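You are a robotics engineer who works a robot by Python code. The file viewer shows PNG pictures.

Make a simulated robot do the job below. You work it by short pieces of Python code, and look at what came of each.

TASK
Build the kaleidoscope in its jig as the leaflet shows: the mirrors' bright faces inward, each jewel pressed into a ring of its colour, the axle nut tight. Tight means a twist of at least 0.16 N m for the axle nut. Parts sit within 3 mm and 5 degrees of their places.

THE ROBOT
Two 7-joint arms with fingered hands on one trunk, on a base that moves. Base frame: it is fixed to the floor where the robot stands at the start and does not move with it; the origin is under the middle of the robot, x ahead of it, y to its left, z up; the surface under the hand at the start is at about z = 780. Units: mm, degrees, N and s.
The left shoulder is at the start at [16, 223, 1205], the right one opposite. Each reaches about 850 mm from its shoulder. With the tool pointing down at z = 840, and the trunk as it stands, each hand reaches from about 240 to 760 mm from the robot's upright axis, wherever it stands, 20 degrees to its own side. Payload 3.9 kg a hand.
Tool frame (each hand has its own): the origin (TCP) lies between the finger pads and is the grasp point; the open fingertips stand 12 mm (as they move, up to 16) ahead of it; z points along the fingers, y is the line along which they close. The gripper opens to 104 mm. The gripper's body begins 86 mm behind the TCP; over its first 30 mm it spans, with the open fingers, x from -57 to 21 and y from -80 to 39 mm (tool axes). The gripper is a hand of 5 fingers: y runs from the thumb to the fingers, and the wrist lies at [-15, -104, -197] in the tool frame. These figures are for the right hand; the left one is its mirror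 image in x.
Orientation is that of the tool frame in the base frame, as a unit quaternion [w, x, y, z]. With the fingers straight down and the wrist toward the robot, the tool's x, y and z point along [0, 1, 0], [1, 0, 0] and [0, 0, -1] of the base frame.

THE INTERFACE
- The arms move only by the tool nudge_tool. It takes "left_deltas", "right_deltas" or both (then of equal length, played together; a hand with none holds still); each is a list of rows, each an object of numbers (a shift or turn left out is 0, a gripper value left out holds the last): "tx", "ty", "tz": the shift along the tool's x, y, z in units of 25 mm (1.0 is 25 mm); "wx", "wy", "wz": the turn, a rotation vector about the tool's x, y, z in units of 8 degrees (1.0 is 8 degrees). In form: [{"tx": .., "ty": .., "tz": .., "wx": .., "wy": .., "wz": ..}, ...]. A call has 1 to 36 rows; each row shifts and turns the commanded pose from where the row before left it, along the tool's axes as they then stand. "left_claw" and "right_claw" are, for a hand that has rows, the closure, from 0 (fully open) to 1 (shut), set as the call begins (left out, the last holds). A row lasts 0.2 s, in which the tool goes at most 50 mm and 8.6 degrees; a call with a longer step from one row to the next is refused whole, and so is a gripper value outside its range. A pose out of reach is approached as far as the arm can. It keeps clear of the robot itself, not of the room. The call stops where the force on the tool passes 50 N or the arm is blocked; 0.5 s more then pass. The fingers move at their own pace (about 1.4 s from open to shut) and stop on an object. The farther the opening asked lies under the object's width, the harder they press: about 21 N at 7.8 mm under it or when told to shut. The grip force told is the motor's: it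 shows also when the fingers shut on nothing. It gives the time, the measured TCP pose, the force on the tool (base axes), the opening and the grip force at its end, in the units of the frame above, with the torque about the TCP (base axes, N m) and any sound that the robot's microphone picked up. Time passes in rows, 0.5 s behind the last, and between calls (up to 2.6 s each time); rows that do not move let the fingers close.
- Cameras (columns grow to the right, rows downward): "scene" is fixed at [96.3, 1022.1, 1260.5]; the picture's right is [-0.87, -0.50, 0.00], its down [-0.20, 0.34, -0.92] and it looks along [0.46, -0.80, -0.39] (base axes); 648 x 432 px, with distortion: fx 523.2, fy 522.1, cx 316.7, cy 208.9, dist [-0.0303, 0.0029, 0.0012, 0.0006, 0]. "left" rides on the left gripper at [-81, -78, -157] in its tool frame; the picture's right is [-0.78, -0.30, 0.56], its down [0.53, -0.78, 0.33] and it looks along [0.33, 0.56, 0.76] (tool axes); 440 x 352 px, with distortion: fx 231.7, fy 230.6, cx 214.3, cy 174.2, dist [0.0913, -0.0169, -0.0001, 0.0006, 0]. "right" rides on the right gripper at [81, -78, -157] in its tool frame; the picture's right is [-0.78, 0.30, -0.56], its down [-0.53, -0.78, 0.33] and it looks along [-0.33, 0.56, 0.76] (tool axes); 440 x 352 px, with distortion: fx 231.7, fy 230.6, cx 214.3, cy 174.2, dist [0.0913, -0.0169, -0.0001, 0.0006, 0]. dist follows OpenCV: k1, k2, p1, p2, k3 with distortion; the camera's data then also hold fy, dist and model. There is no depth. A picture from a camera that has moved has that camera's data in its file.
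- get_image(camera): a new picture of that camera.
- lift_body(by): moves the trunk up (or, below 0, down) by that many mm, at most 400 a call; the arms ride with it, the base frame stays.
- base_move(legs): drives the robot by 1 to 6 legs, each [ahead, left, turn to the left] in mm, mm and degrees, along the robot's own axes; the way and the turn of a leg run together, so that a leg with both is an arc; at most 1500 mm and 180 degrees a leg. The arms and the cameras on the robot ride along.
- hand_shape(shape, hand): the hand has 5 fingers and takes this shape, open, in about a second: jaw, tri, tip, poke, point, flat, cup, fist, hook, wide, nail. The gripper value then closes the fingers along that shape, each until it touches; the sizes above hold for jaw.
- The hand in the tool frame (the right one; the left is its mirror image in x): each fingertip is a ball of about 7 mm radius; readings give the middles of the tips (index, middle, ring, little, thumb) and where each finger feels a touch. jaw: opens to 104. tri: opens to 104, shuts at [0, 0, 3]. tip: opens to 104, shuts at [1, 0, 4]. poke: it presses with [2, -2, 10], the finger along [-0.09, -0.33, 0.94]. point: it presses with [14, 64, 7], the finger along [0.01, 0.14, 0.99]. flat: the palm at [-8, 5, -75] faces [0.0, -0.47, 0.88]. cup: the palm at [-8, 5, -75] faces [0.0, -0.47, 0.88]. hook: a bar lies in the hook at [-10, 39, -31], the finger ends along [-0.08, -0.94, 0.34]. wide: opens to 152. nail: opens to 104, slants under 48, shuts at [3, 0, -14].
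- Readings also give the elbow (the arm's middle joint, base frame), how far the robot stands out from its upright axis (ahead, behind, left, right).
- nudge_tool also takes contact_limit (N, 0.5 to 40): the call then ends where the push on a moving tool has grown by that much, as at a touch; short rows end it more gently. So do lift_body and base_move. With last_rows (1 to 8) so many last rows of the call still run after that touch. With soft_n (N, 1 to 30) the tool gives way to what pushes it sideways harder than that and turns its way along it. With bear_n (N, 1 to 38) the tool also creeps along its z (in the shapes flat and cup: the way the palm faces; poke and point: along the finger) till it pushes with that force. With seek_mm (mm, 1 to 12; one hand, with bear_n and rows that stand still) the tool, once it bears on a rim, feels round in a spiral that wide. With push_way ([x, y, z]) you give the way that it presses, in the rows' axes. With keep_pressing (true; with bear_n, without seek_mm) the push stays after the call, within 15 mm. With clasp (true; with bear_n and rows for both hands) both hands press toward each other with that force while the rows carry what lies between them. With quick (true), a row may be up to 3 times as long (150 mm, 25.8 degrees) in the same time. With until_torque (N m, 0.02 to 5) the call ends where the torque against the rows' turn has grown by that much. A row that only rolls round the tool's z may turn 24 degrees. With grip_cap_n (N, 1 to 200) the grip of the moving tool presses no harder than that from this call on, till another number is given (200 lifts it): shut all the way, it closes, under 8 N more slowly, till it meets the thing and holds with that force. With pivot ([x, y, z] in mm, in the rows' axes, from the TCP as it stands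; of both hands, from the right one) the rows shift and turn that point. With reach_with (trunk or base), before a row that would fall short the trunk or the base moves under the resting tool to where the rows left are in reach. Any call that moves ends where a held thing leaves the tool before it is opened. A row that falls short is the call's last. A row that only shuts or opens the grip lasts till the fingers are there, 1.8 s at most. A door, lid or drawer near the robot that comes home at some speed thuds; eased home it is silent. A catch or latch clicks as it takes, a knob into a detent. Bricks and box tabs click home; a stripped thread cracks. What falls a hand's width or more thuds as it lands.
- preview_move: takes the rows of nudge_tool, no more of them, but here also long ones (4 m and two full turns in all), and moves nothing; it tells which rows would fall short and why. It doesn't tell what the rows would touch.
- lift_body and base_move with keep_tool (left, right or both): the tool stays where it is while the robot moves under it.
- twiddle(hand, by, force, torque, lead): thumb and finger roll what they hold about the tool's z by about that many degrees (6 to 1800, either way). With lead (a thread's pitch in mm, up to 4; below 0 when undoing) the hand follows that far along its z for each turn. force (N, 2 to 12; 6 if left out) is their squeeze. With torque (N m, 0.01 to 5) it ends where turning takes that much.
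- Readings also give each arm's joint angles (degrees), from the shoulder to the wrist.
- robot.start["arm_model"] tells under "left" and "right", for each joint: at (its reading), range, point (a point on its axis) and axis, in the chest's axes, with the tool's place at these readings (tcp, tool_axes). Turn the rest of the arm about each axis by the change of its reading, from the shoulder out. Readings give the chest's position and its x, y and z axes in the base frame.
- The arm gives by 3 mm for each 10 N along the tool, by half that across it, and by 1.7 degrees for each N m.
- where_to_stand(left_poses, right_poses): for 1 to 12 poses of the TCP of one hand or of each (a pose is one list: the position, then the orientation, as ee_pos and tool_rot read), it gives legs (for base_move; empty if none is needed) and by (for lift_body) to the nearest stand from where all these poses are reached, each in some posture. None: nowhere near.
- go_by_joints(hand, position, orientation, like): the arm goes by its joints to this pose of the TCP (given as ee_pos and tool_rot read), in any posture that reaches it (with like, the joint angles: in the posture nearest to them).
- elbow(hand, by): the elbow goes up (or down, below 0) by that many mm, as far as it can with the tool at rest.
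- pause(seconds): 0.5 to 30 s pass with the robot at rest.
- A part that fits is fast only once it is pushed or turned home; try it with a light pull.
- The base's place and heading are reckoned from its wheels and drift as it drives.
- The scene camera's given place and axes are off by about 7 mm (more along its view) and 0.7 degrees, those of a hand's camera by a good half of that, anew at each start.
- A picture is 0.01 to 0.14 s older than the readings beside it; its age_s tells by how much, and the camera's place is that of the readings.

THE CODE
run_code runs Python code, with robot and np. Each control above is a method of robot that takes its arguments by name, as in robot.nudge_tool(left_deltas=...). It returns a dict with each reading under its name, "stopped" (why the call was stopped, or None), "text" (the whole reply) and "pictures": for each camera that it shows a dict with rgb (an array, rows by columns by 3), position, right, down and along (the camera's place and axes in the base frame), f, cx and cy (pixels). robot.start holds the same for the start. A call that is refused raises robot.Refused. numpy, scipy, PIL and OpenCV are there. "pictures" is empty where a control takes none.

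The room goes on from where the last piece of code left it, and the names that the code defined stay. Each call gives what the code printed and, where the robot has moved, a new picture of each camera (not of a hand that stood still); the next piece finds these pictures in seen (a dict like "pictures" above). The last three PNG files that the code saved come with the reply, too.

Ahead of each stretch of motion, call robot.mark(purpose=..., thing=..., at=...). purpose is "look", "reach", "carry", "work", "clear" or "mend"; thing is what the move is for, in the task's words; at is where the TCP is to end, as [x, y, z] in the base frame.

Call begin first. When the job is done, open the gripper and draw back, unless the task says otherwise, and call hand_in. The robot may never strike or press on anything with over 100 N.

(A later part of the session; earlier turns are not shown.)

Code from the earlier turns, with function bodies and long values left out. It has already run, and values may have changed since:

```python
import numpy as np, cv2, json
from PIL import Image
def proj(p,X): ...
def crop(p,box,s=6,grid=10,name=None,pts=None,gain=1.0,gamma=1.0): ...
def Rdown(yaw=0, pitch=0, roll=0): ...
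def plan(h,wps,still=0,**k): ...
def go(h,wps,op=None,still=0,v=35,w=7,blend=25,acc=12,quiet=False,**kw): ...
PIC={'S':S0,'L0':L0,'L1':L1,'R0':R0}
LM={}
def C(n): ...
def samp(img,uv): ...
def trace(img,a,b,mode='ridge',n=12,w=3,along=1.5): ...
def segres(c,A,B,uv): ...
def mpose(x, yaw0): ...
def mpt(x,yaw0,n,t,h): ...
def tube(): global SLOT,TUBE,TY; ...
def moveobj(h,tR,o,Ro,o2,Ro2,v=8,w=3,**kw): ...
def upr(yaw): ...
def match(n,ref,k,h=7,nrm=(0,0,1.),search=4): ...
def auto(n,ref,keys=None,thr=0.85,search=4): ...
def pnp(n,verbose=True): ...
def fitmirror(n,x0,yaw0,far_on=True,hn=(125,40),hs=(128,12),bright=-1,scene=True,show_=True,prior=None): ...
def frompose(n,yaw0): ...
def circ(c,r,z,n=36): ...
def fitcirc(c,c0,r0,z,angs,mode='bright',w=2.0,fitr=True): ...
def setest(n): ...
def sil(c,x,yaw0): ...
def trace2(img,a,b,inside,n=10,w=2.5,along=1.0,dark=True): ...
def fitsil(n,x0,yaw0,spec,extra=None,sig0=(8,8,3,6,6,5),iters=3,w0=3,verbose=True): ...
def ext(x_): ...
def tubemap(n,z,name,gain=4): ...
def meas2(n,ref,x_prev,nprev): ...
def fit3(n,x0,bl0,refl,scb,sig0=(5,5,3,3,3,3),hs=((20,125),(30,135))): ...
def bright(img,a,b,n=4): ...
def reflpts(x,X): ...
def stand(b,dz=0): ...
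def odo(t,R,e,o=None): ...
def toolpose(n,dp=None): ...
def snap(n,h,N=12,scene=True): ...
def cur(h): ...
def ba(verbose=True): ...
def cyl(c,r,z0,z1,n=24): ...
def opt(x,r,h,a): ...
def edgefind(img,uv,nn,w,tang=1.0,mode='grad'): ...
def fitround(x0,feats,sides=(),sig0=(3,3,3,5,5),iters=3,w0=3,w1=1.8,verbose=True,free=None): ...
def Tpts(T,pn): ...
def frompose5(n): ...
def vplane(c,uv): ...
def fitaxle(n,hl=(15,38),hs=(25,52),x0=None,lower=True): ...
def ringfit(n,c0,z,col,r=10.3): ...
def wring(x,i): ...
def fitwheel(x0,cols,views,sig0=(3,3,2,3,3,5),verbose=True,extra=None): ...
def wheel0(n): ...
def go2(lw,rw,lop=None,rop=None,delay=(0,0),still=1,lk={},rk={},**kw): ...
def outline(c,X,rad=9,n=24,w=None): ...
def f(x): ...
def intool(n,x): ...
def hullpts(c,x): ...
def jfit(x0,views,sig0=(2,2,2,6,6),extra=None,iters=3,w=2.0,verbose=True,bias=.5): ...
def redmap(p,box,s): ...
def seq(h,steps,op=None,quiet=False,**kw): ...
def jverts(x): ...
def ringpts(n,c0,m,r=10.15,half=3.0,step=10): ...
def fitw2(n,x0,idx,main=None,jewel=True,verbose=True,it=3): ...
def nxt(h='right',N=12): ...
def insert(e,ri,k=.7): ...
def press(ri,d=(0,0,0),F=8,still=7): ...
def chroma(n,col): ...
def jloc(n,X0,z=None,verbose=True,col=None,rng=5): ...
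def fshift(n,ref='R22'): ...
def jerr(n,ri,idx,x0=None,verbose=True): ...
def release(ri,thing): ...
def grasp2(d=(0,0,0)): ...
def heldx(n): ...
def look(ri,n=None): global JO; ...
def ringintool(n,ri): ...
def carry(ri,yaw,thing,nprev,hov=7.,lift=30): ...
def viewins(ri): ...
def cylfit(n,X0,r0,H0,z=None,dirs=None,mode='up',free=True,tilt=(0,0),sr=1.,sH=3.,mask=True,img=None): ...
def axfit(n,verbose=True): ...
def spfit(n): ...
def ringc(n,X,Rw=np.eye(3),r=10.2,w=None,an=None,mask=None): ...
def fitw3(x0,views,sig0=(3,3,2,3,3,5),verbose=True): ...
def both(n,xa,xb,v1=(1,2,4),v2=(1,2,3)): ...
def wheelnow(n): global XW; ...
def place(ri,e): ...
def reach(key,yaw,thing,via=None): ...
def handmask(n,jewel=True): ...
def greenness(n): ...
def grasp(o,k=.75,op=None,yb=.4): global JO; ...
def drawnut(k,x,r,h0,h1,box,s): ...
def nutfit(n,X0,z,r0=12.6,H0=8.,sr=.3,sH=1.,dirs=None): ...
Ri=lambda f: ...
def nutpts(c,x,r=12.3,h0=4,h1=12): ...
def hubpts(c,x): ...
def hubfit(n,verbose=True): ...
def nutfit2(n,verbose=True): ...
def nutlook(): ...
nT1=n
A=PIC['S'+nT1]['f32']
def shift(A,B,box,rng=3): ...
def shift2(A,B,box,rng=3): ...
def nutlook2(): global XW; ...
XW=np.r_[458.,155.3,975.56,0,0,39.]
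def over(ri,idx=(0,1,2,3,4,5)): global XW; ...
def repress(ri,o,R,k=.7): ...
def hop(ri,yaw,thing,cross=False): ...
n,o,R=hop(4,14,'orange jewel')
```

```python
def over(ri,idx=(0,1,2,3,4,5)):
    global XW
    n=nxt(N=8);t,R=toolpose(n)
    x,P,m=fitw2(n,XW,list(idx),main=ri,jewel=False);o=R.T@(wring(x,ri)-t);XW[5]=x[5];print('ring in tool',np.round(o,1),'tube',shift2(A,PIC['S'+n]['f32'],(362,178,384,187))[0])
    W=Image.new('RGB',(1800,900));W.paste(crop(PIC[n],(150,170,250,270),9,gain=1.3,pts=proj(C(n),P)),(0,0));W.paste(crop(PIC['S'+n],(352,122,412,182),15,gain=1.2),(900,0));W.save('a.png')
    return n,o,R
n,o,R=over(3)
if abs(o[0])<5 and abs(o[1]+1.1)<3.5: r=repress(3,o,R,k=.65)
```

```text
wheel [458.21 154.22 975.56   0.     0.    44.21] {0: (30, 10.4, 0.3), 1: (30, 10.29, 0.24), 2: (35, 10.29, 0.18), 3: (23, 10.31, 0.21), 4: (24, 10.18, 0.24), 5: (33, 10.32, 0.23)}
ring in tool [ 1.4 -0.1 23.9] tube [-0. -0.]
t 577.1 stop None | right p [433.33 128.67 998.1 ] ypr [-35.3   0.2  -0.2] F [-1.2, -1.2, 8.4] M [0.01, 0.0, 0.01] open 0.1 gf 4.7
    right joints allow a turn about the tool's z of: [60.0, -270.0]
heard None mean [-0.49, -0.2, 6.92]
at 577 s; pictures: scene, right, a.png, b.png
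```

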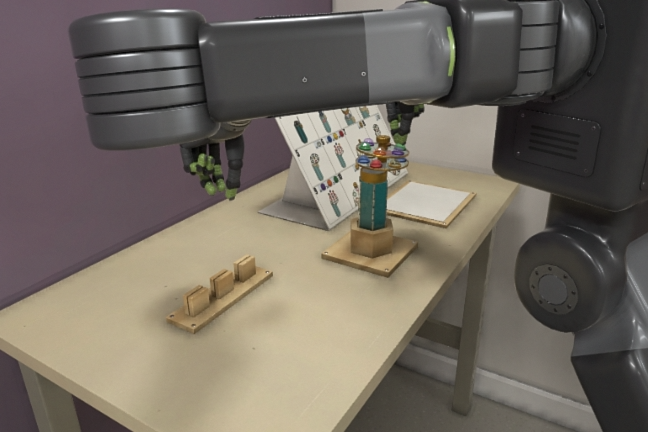

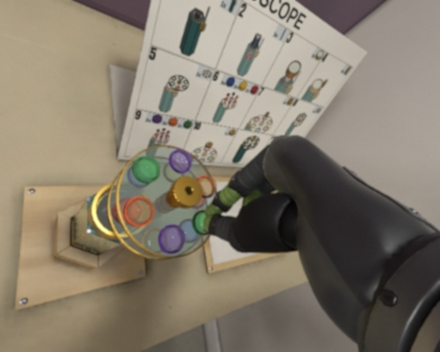

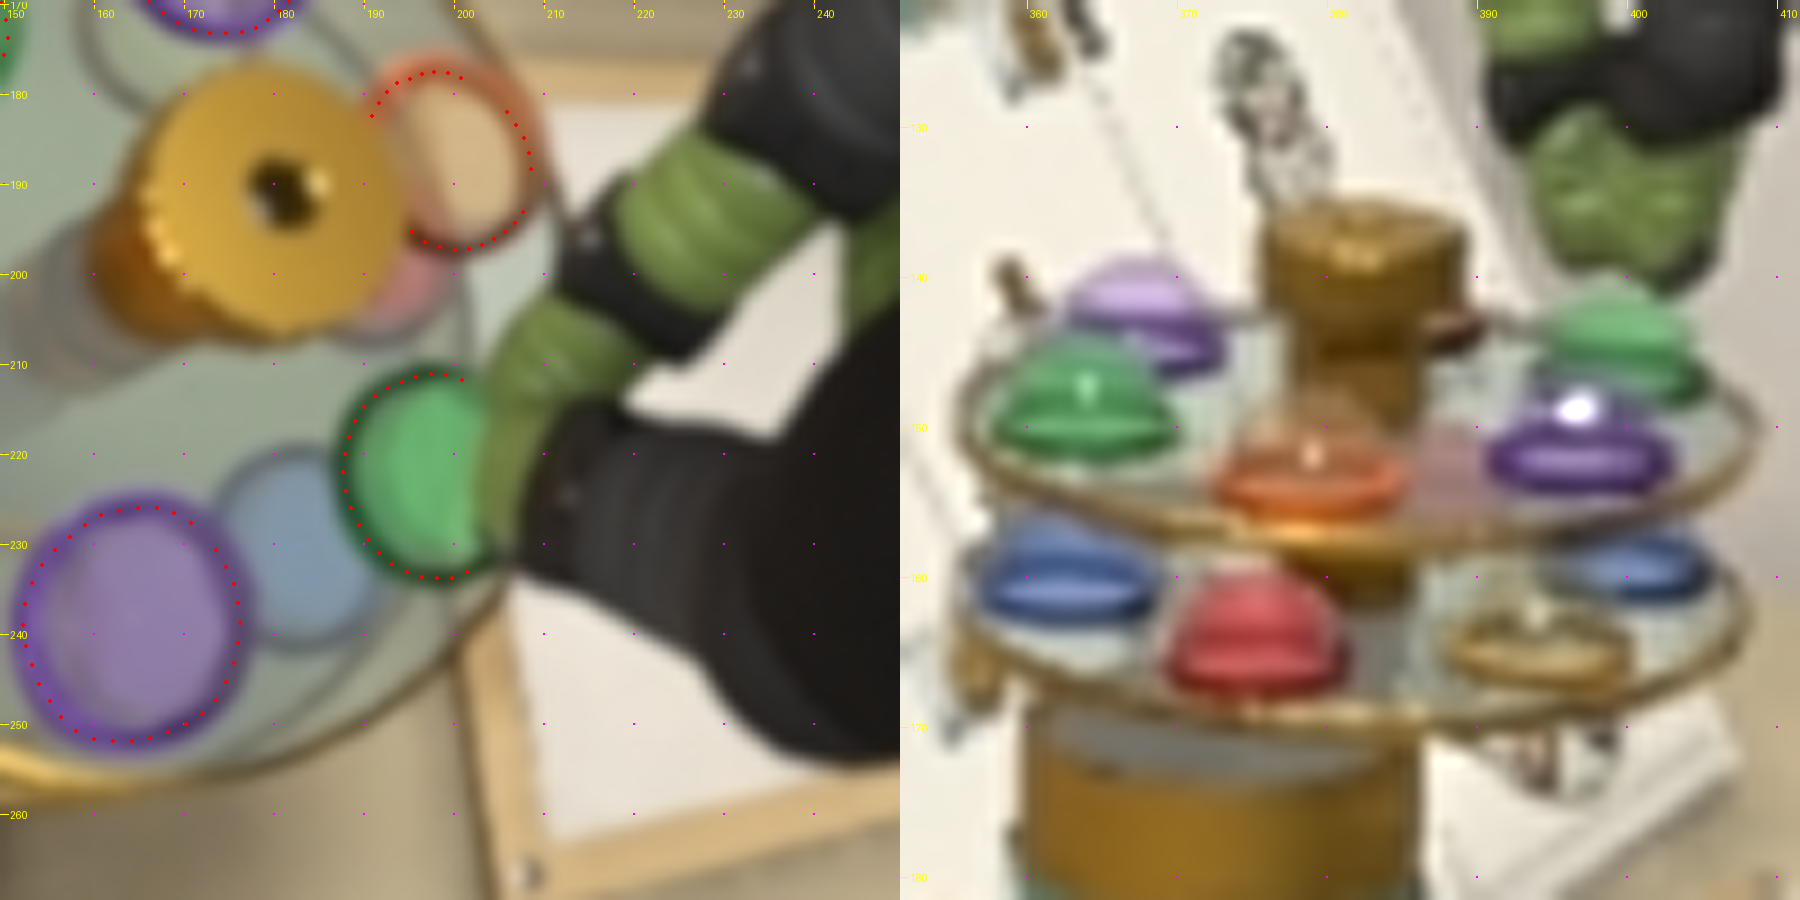

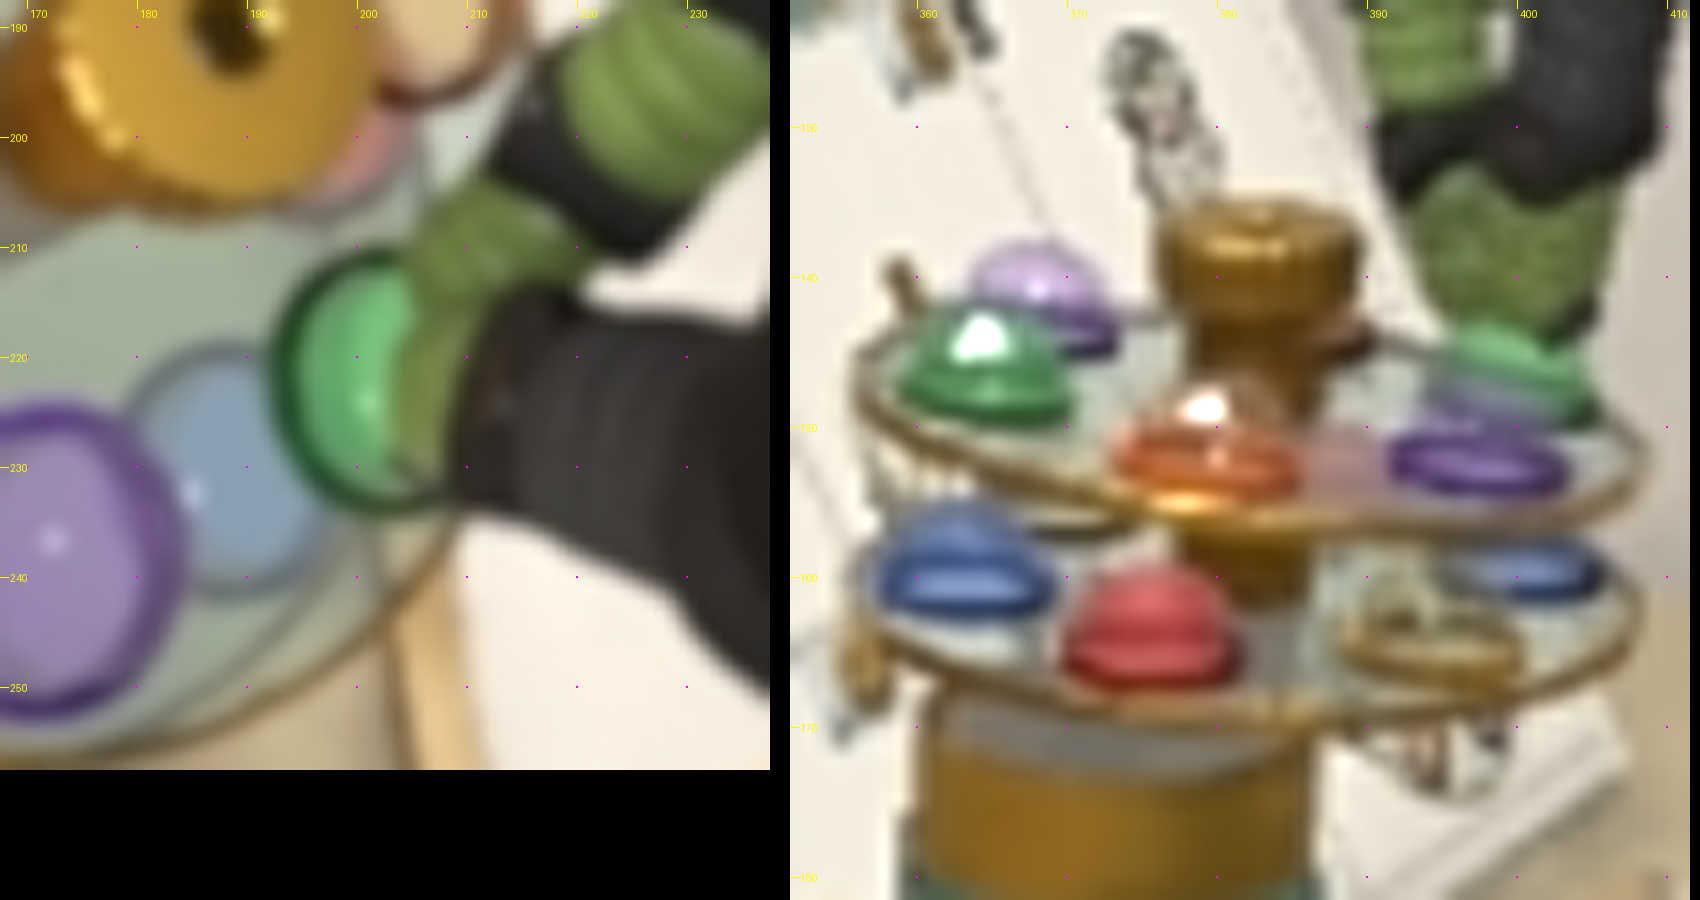

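```python
n,o,R=hop(0,-35,'green jewel',cross=True)
if n and abs(o[0])<5 and abs(o[1]+1.1)<3.5: r=repress(0,o,R,k=.65)
```

```text
t 579.1 stop None | right p [ 484.6  179.7 1004.2] ypr [-35.3   0.2  -0. ] F [-0.6, 0.0, -0.2] M [0.02, 0.03, 0.0] open 0.1 gf 8.3
    right joints allow a turn about the tool's z of: [80.0, -250.0]
wheel [458.8  155.02 975.56   0.     0.    44.83] {0: (23, 10.21, 0.13), 1: (32, 10.29, 0.21), 2: (34, 10.34, 0.18), 3: (22, 10.38, 0.33), 4: (0, 0, 0), 5: (4, 10.27, 0.06)}
ring in tool [-0.1 -0.6 23.4] tube [0.1  0.05]
t 580.7 stop None | right p [485.11 179.1  999.3 ] ypr [-34.8   0.1   0.3] F [-0.6, 0.7, 8.4] M [0.0, 0.04, 0.04] open 0.1 gf 4.7
    right joints allow a turn about the tool's z of: [80.0, -260.0]
heard None mean [-0.78, 0.38, 7.79]
at 581 s; pictures: scene, right, a.png, b.png
```

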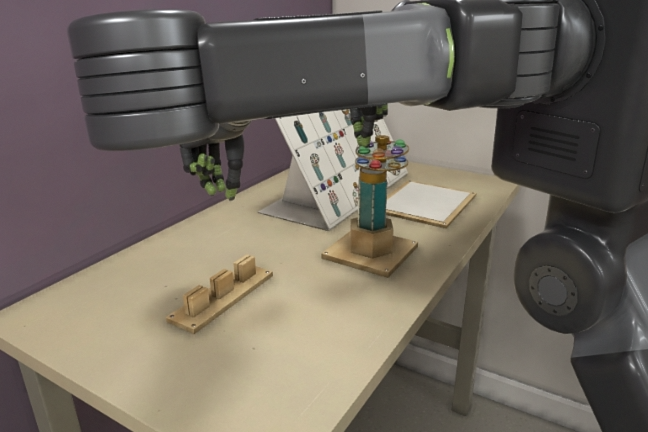

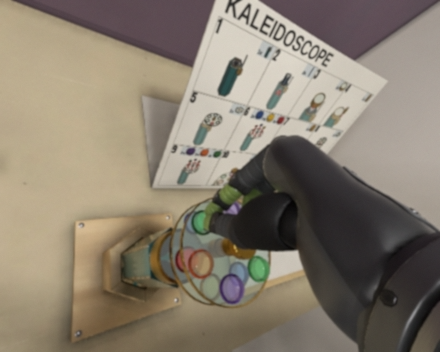

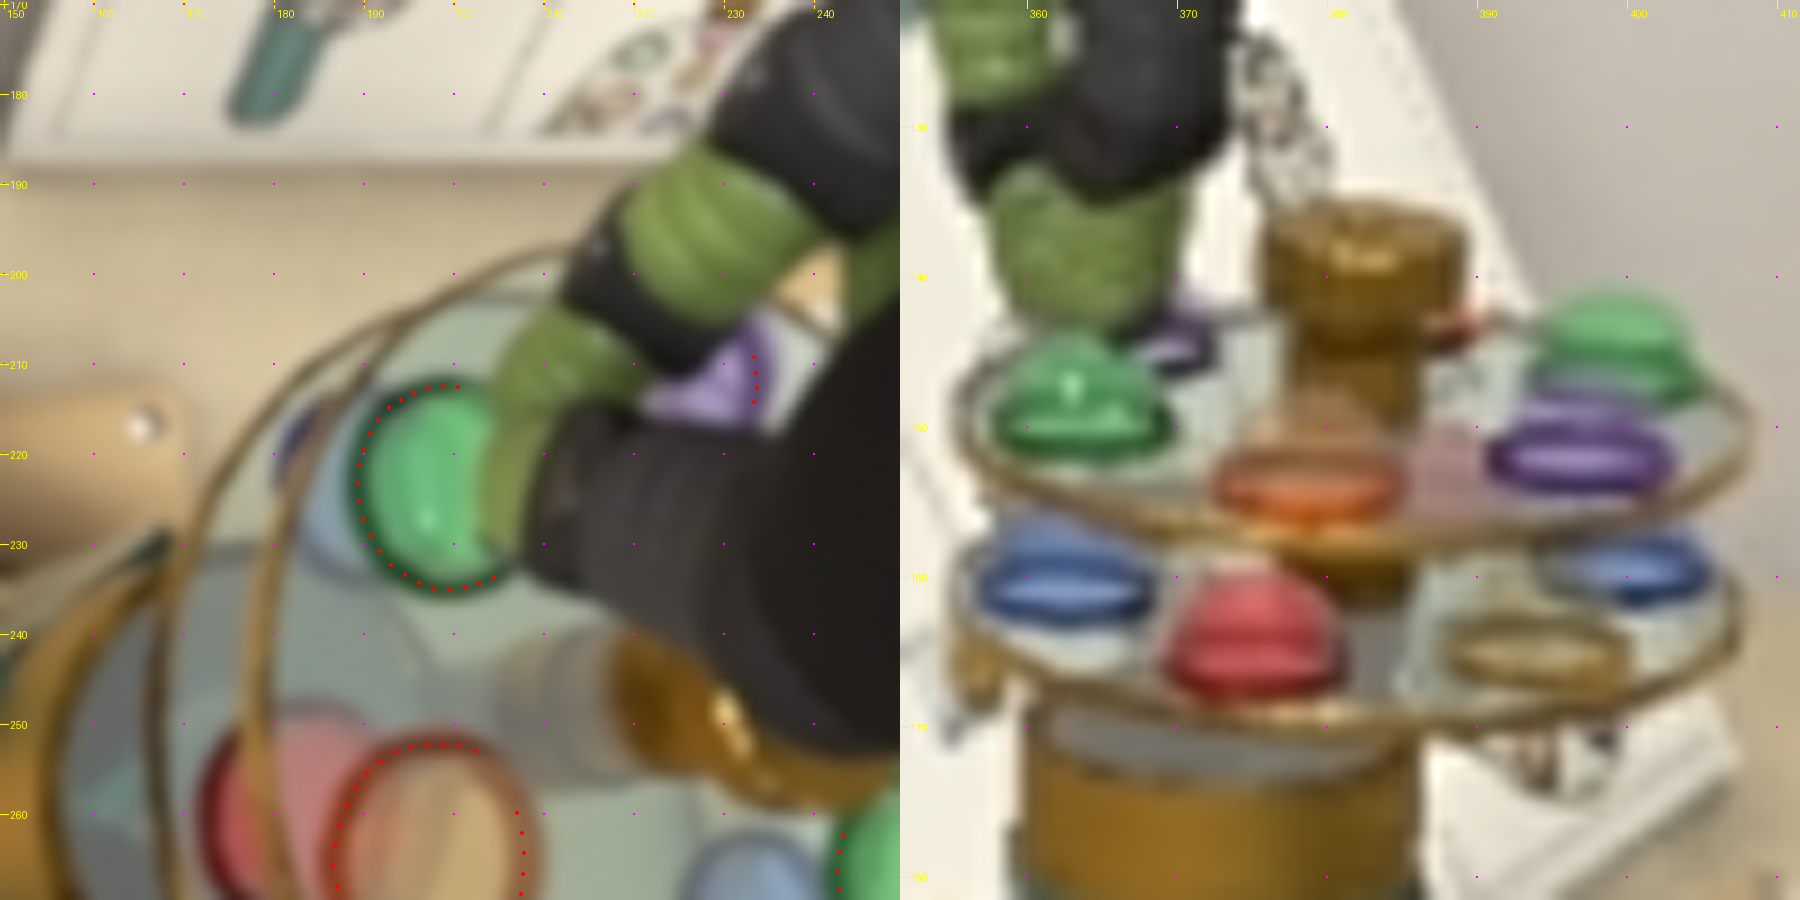

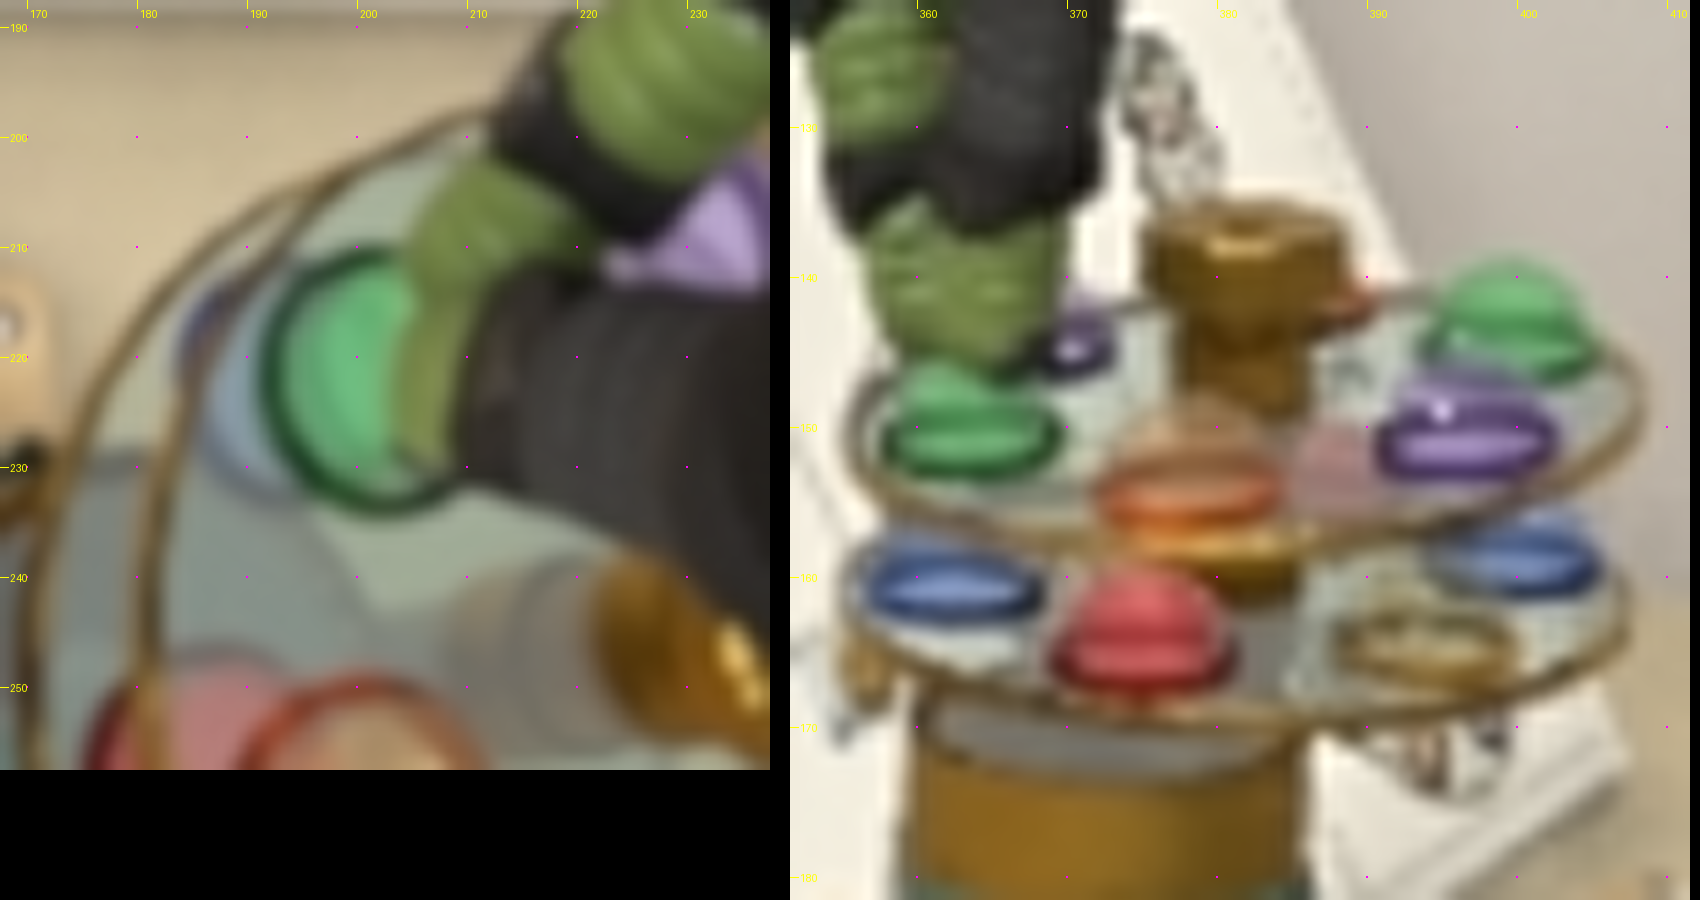

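```python
n,o,R=hop(1,10,'orange jewel')
if n and abs(o[0])<5 and abs(o[1]+1.1)<3.5: r=repress(1,o,R,k=.65)
```

```text
t 582.9 stop None | right p [ 448.73  188.5  1003.7 ] ypr [10.   0.3 -0.2] F [-0.1, -0.4, 0.4] M [-0.03, 0.02, -0.02] open 0.1 gf 7.8
    right joints allow a turn about the tool's z of: [110.0, -220.0]
wheel [458.44 154.31 975.56   0.     0.    43.34] {0: (0, 0, 0), 1: (23, 10.21, 0.16), 2: (35, 10.34, 0.2), 3: (29, 10.3, 0.11), 4: (11, 10.34, 0.36), 5: (0, 0, 0)}
ring in tool [-0.3  2.3 23.4] tube [ 0.1 -0. ]
t 584.4 stop None | right p [451.22 189.82 997.7 ] ypr [ 9.7 -0.1 -0.1] F [-2.6, -0.6, 9.4] M [0.01, 0.03, 0.01] open 0.1 gf 5.3
    right joints allow a turn about the tool's z of: [110.0, -220.0]
heard None mean [-1.65, 0.02, 7.76]
at 584 s; pictures: scene, right, a.png, b.png
```

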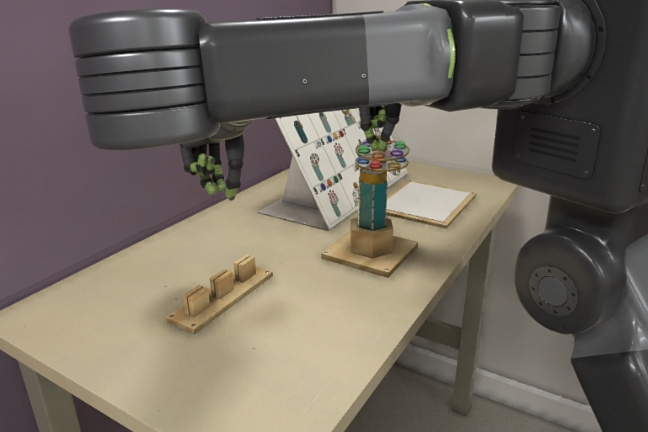

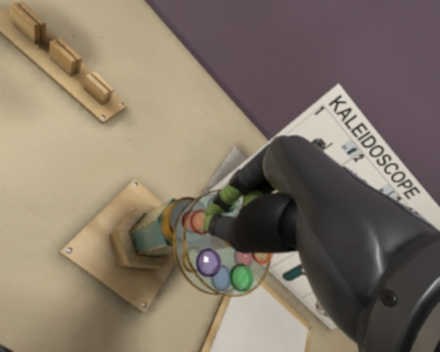

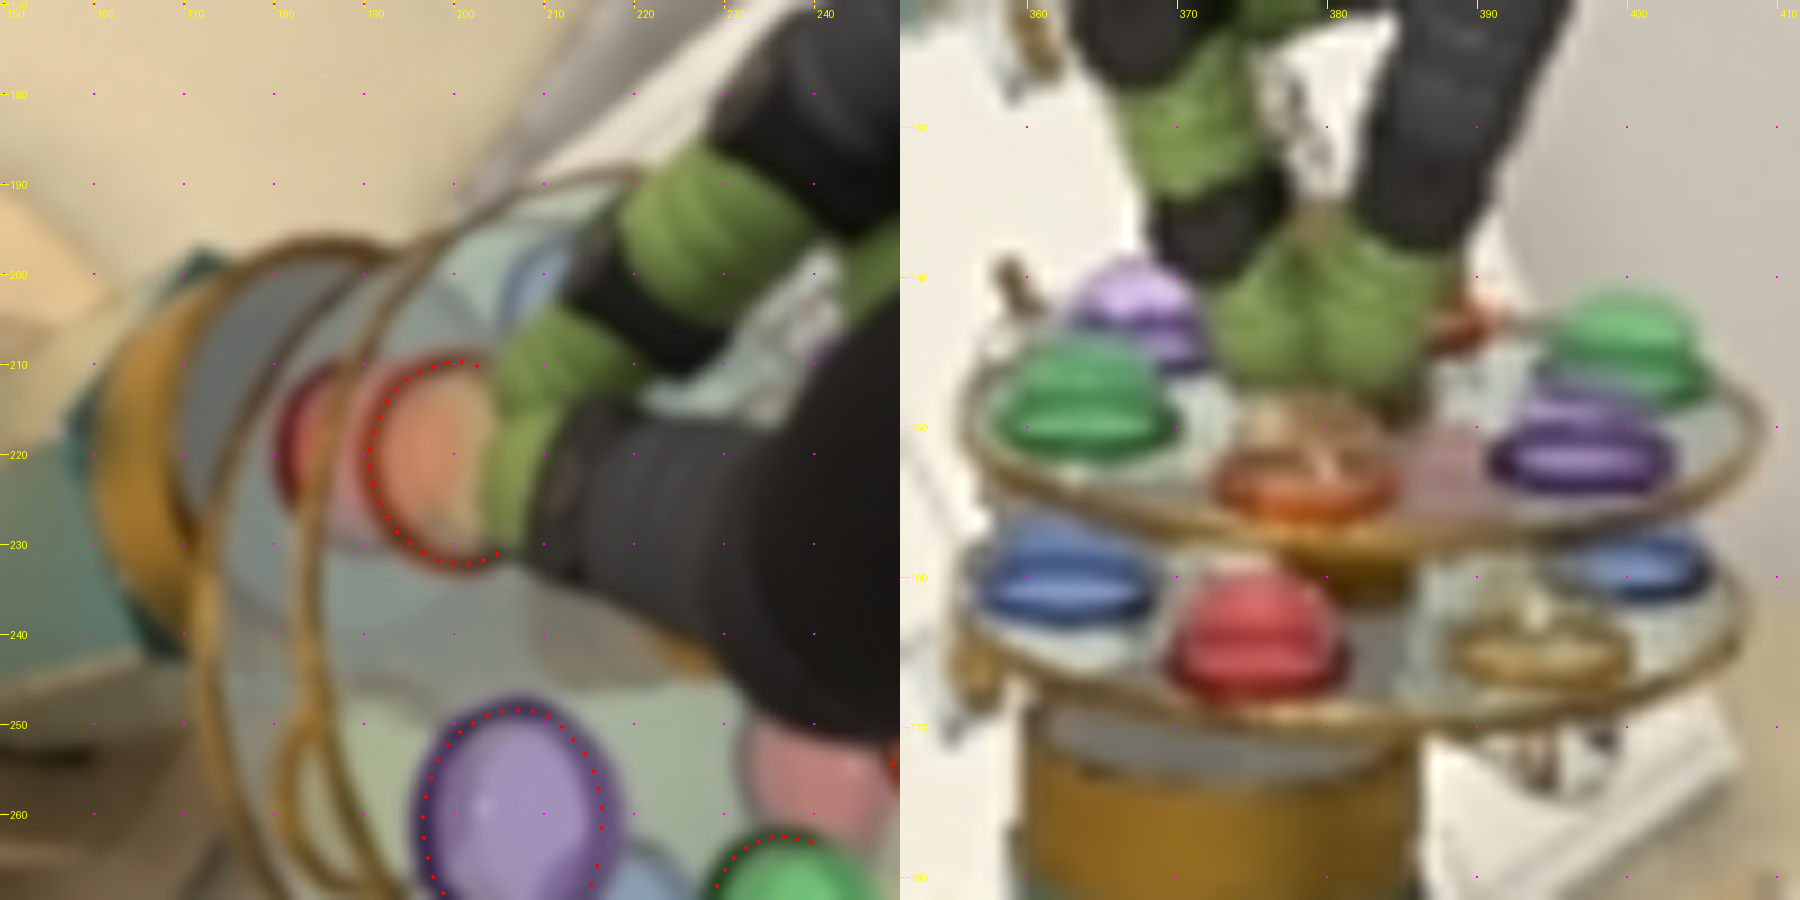

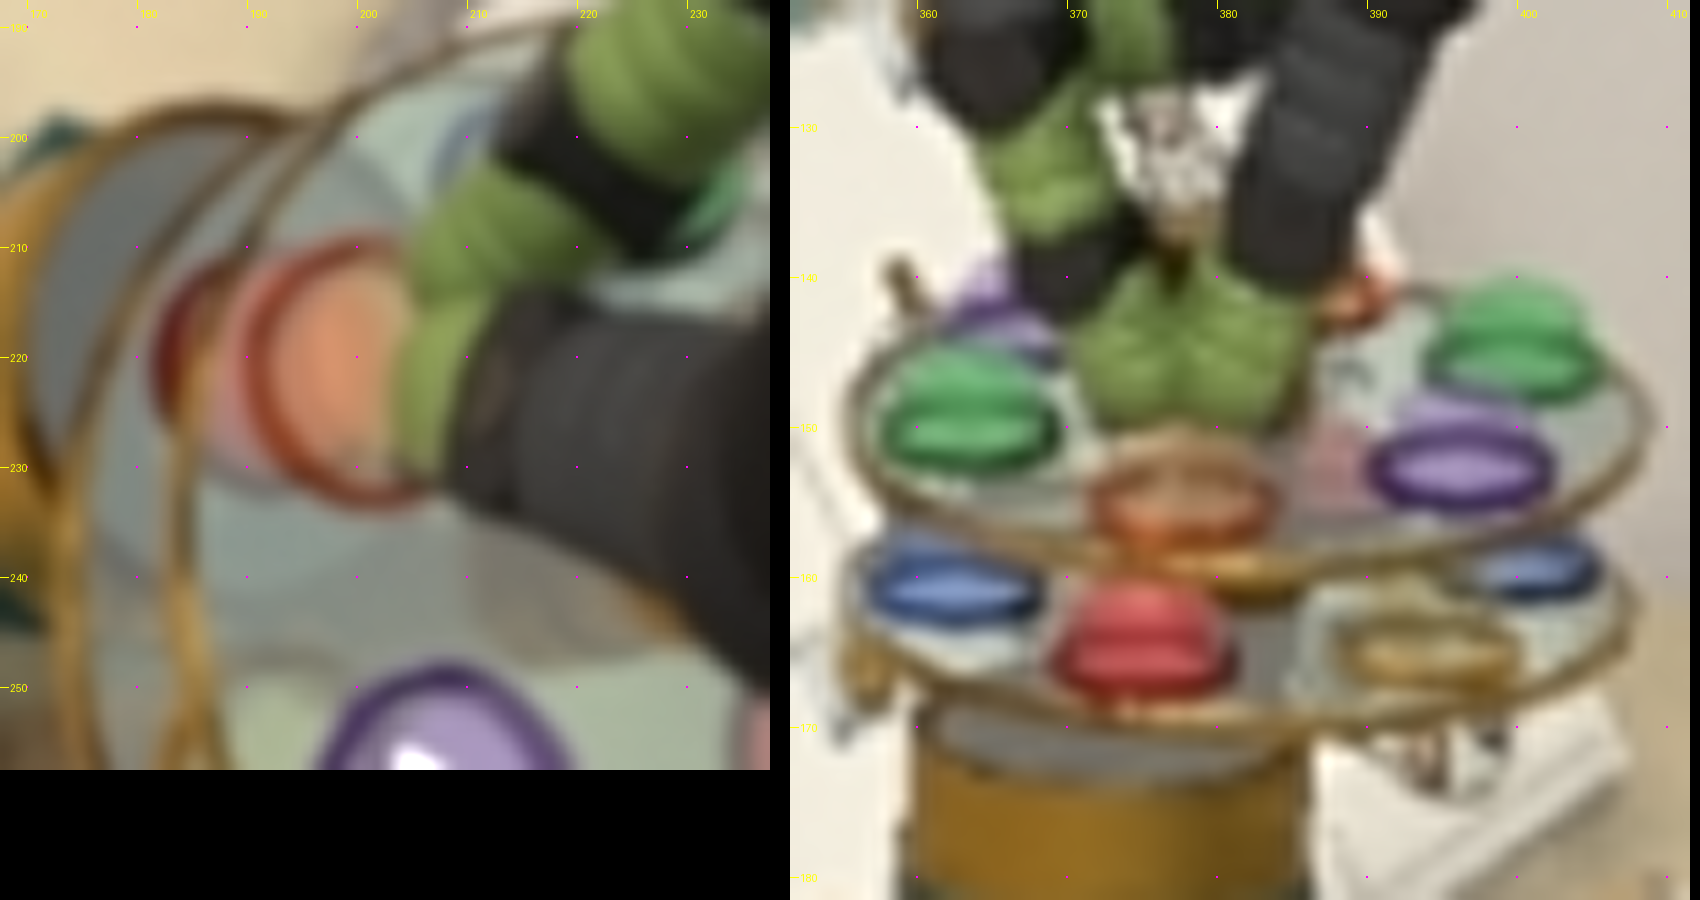

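```python
n,o,R=hop(2,60,'purple jewel')
if n and abs(o[0])<5 and abs(o[1]+1.1)<3.5: r=repress(2,o,R,k=.55)
```

```text
t 586.9 stop None | right p [ 425.53  164.2  1007.8 ] ypr [60.1  0.2  0.2] F [-0.1, -0.1, 0.3] M [-0.02, 0.02, -0.02] open 0.1 gf 8.2
    right joints allow a turn about the tool's z of: [170.0, -180.0]
wheel [458.26 155.55 975.56   0.     0.    41.3 ] {0: (5, 10.67, 0.07), 1: (11, 10.25, 0.26), 2: (24, 10.18, 0.19), 3: (30, 10.32, 0.27), 4: (34, 10.25, 0.18), 5: (0, 0, 0)}
ring in tool [ 0.3  1.8 26.7] tube [ 0.1 -0. ]
t 588.5 stop None | right p [427.11 166.32 998.3 ] ypr [60.2 -0.  -0.1] F [-0.8, 0.0, 8.0] M [-0.02, 0.01, -0.05] open 0.1 gf 4.6
    right joints allow a turn about the tool's z of: [150.0, -180.0]
heard None mean [-1.0, -1.13, 8.05]
at 589 s; pictures: scene, right, a.png, b.png
```

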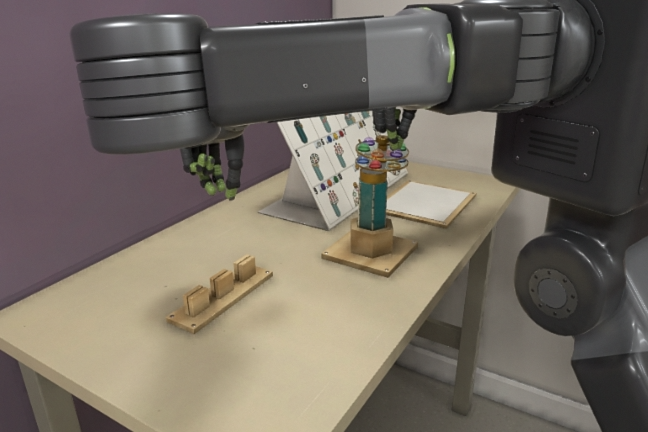

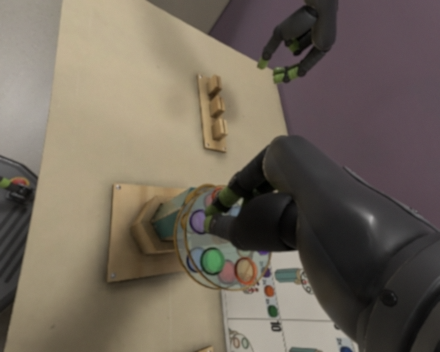

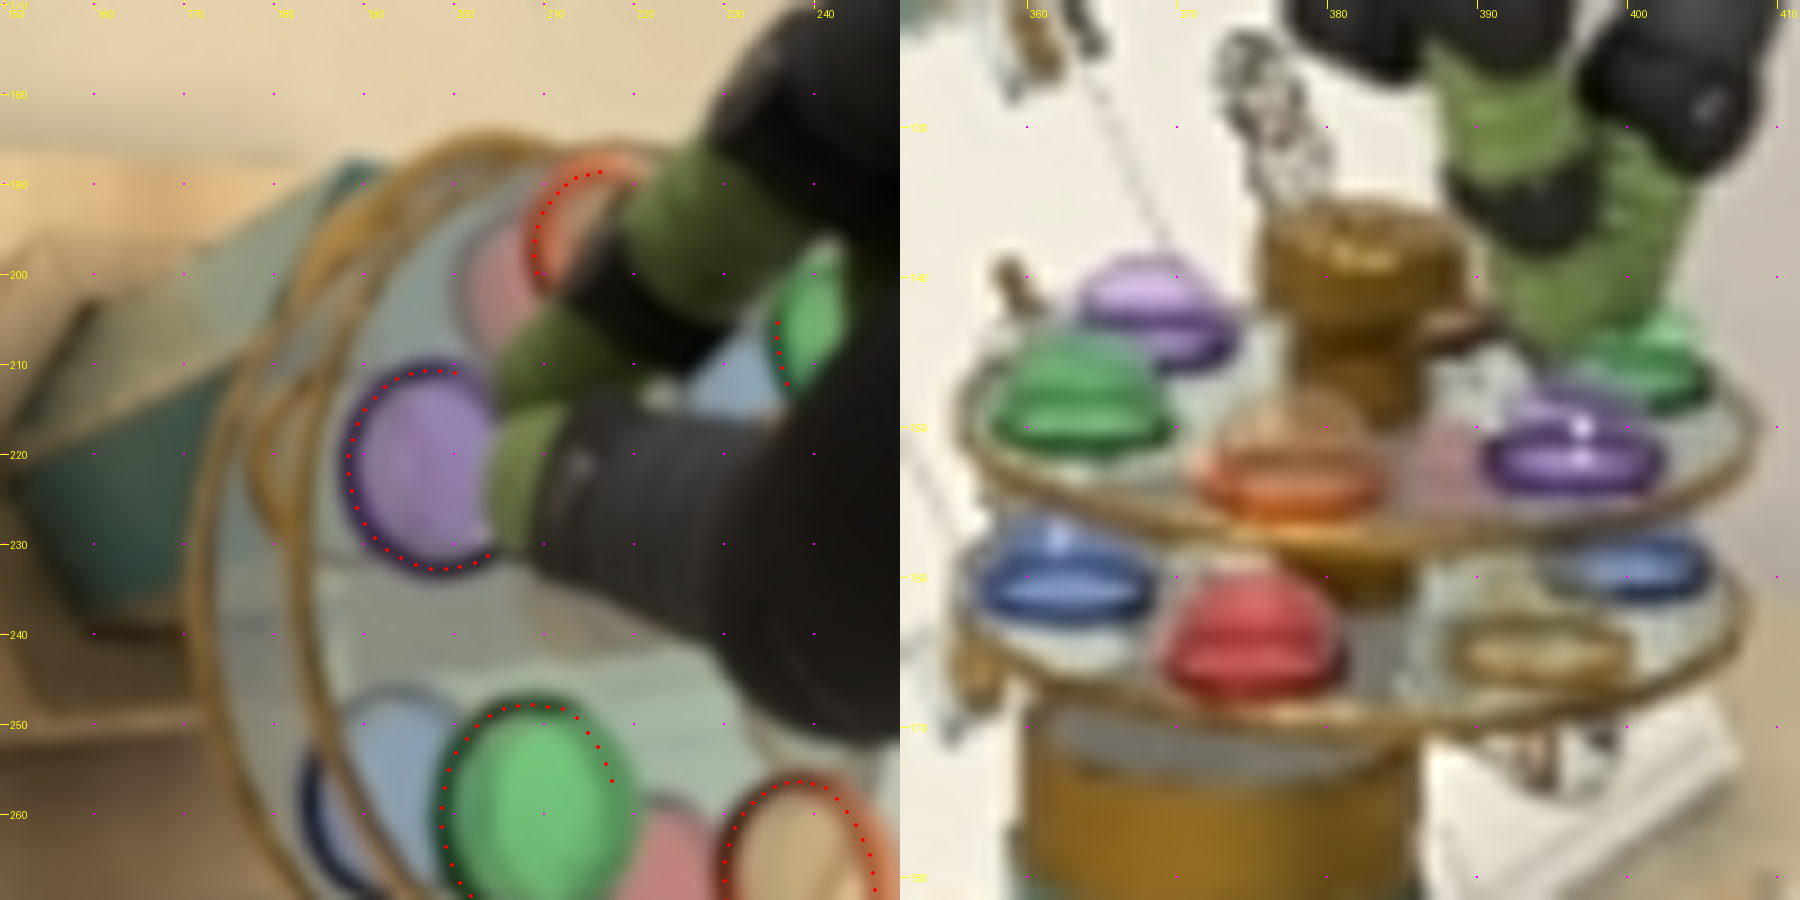

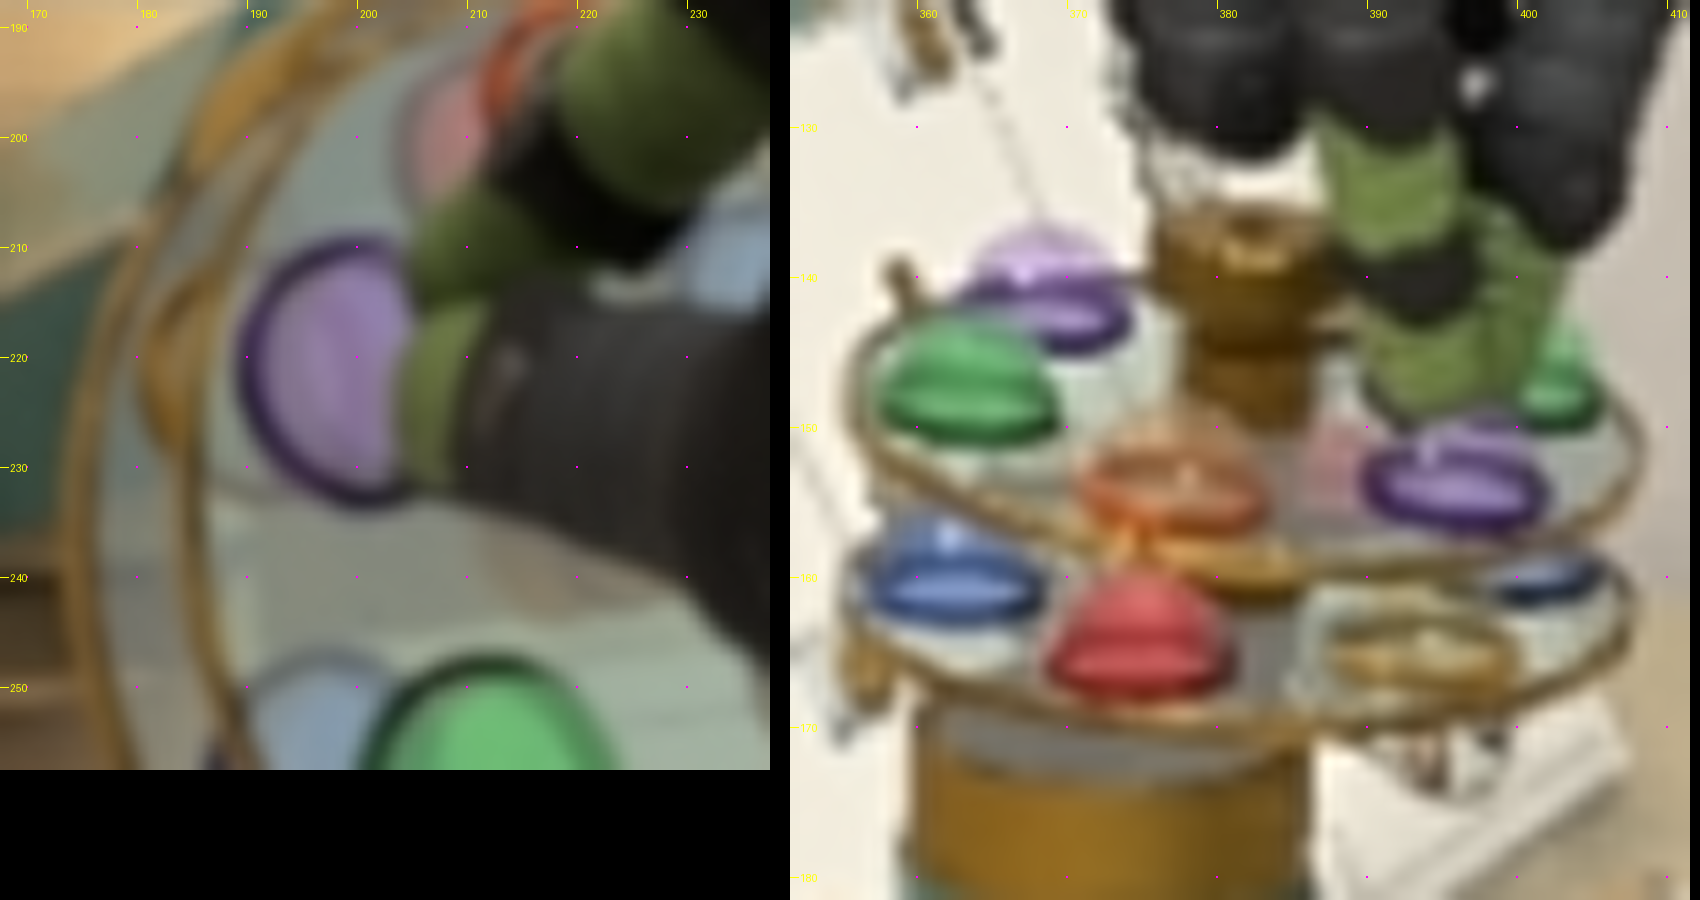

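```python
last=[k for k in PIC if k[0]=='R'][-14:];print(last)
X1=np.r_[458.3,155.3,952.4,0,0,94.]
for k in [nT1]+last[-13::2]:
    x,ob=fitwheel(X1,'RYB',{'S'+k:[0,1,2,5]},sig0=(.6,.6,.5,1,1,8),verbose=False);print(k,np.round(x,1))
print({k:np.round(v,1) for k,v in LM.items() if k[0]=='h'})
H=np.array([LM['h%d'%i] for i in range(1,7)]);cT=H.mean(0);print('tube centre',cT,'az',np.degrees(np.arctan2(cT[1]-155.2,cT[0]-458.4)),[round(float(np.degrees(np.arctan2(*(h-cT)[1::-1]))),1) for h in H])
W=Image.new('RGB',(1800,900));W.paste(crop(PIC[last[-1]],(0,150,90,240),10,gain=1.5),(0,0));W.paste(crop(PIC['R147'],(190,0,290,70),9,gain=1.2),(900,0));W.save('a.png')
```

```text
['R163', 'R164', 'R165', 'R166', 'R167', 'R168', 'R169', 'R170', 'R171', 'R172', 'R173', 'R174', 'R175', 'R176']
R158 [458.  155.2 952.4  -0.4   0.   91. ]
R164 [457.6 155.1 952.6   0.1   0.   93.3]
R166 [457.3 155.  952.6   0.3   0.   93.5]
R168 [457.8 155.1 952.6   0.2  -0.2  94. ]
R170 [457.5 155.  952.6   0.5  -0.3  94.3]
R172 [457.9 155.2 952.6   0.2   0.   94. ]
R174 [457.5 155.2 952.4   0.2   0.   93.4]
R176 [459.4 155.3 953.   -0.6  -0.4  97.3]
{'hub1': array([749.9, 253.6, 794.4]), 'h3': array([445.9, 214.9, 931.5]), 'h1': array([486.6, 189.6, 931.5]), 'h6': array([472. , 166.2, 931.5]), 'h4': array([431.3, 191.3, 931.5]), 'h2': array([473.6, 214.1, 931.5]), 'h5': array([444.6, 167.2, 931.5])}
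tube centre [458.99 190.56 931.49] az 89.0453819046849 [-1.9, 58.2, 118.2, 178.4, -121.7, -62.0]
at 589 s; pictures: a.png
```

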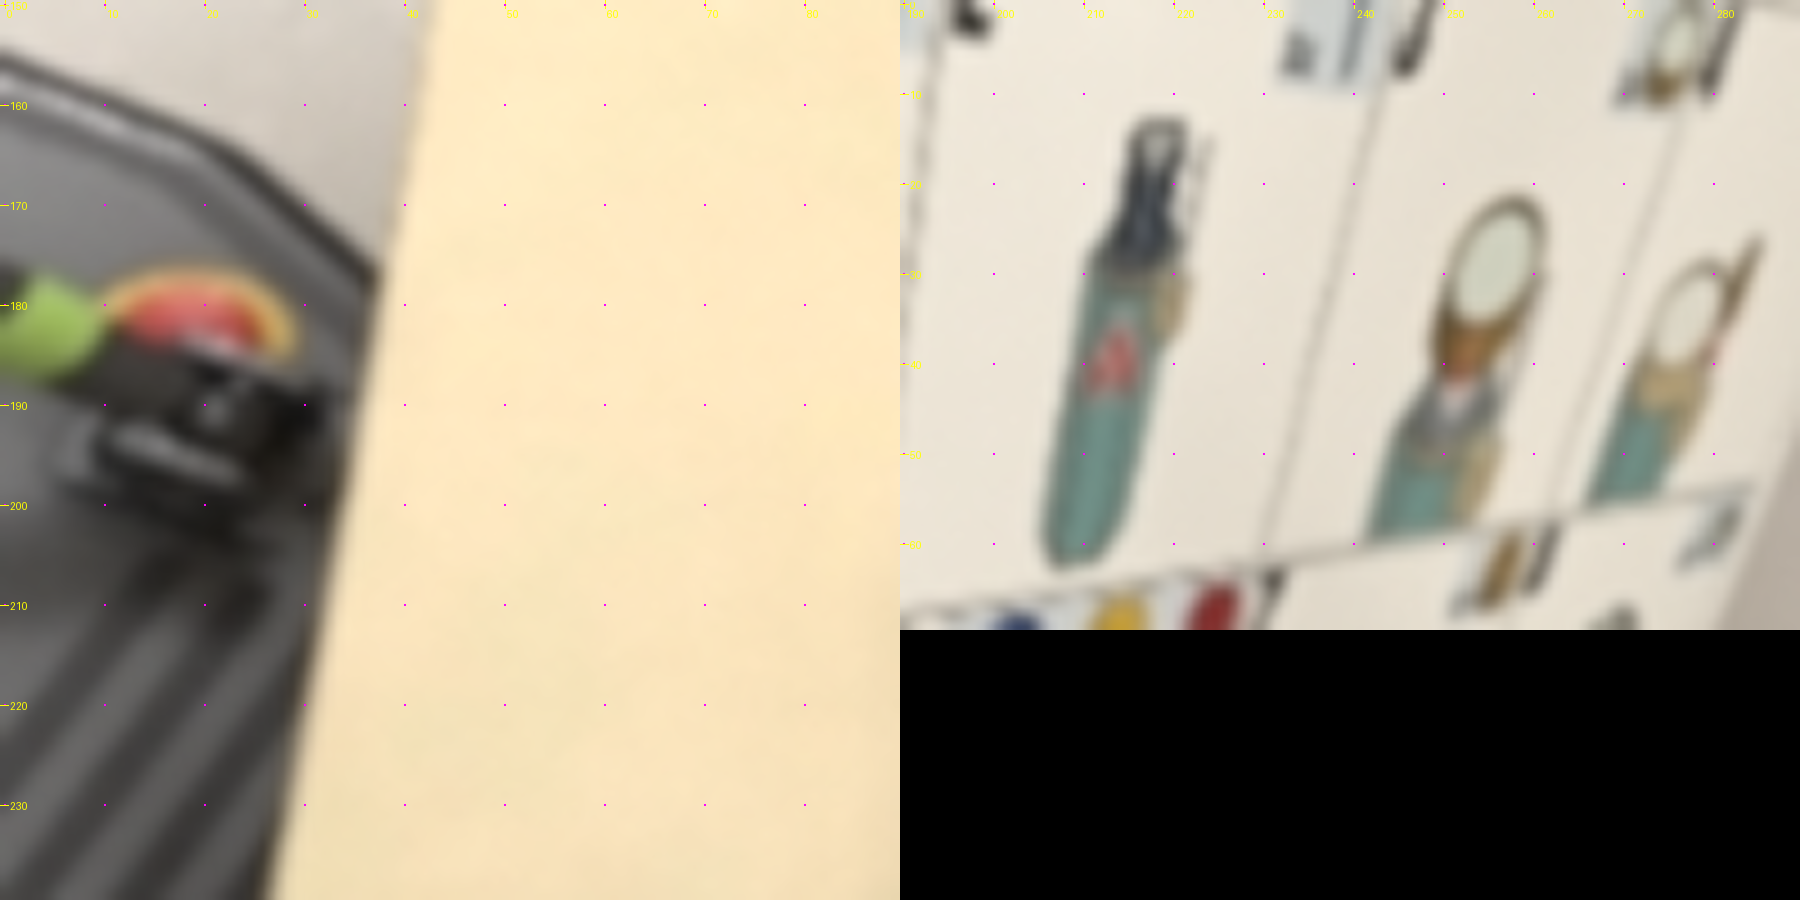

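```python
p,R=cur('right')
robot.mark(purpose='mend',thing='wheel 2',at=[427.4,138.9,995.])
r=seq('right',[([0,0,6.],1),([0,0,0],1),([0,0,-6.5],2),([0,0,0],1)],op=17)
XW[5]=39.5;n,o,R=over(2);print(PIC[n]['rd']['right_fingertips'],r.get('heard'))
```

```text
t 589.7 stop None | right p [425.71 166.41 994.4 ] ypr [60.2  0.3  0.1] F [-0.2, 1.2, 0.2] M [0.04, -0.04, -0.01] open 16.1 gf 0.2
    right joints allow a turn about the tool's z of: [150.0, -180.0]
wheel [458.63 155.6  975.56   0.     0.    39.71] {0: (0, 0, 0), 1: (4, 10.2, 0.08), 2: (24, 10.28, 0.16), 3: (16, 10.19, 0.22), 4: (14, 10.05, 0.24), 5: (0, 0, 0)}
ring in tool [ 1.2  0.9 12.7] tube [-0. -0.]
[[0.5, 16.4, 4.2], [-8.0, -3.1, -47.5], [-24.5, -7.1, -55.6], [-36.5, -9.0, -62.8], [-0.1, -16.2, 3.1]] None
at 590 s; pictures: scene, right, a.png
```

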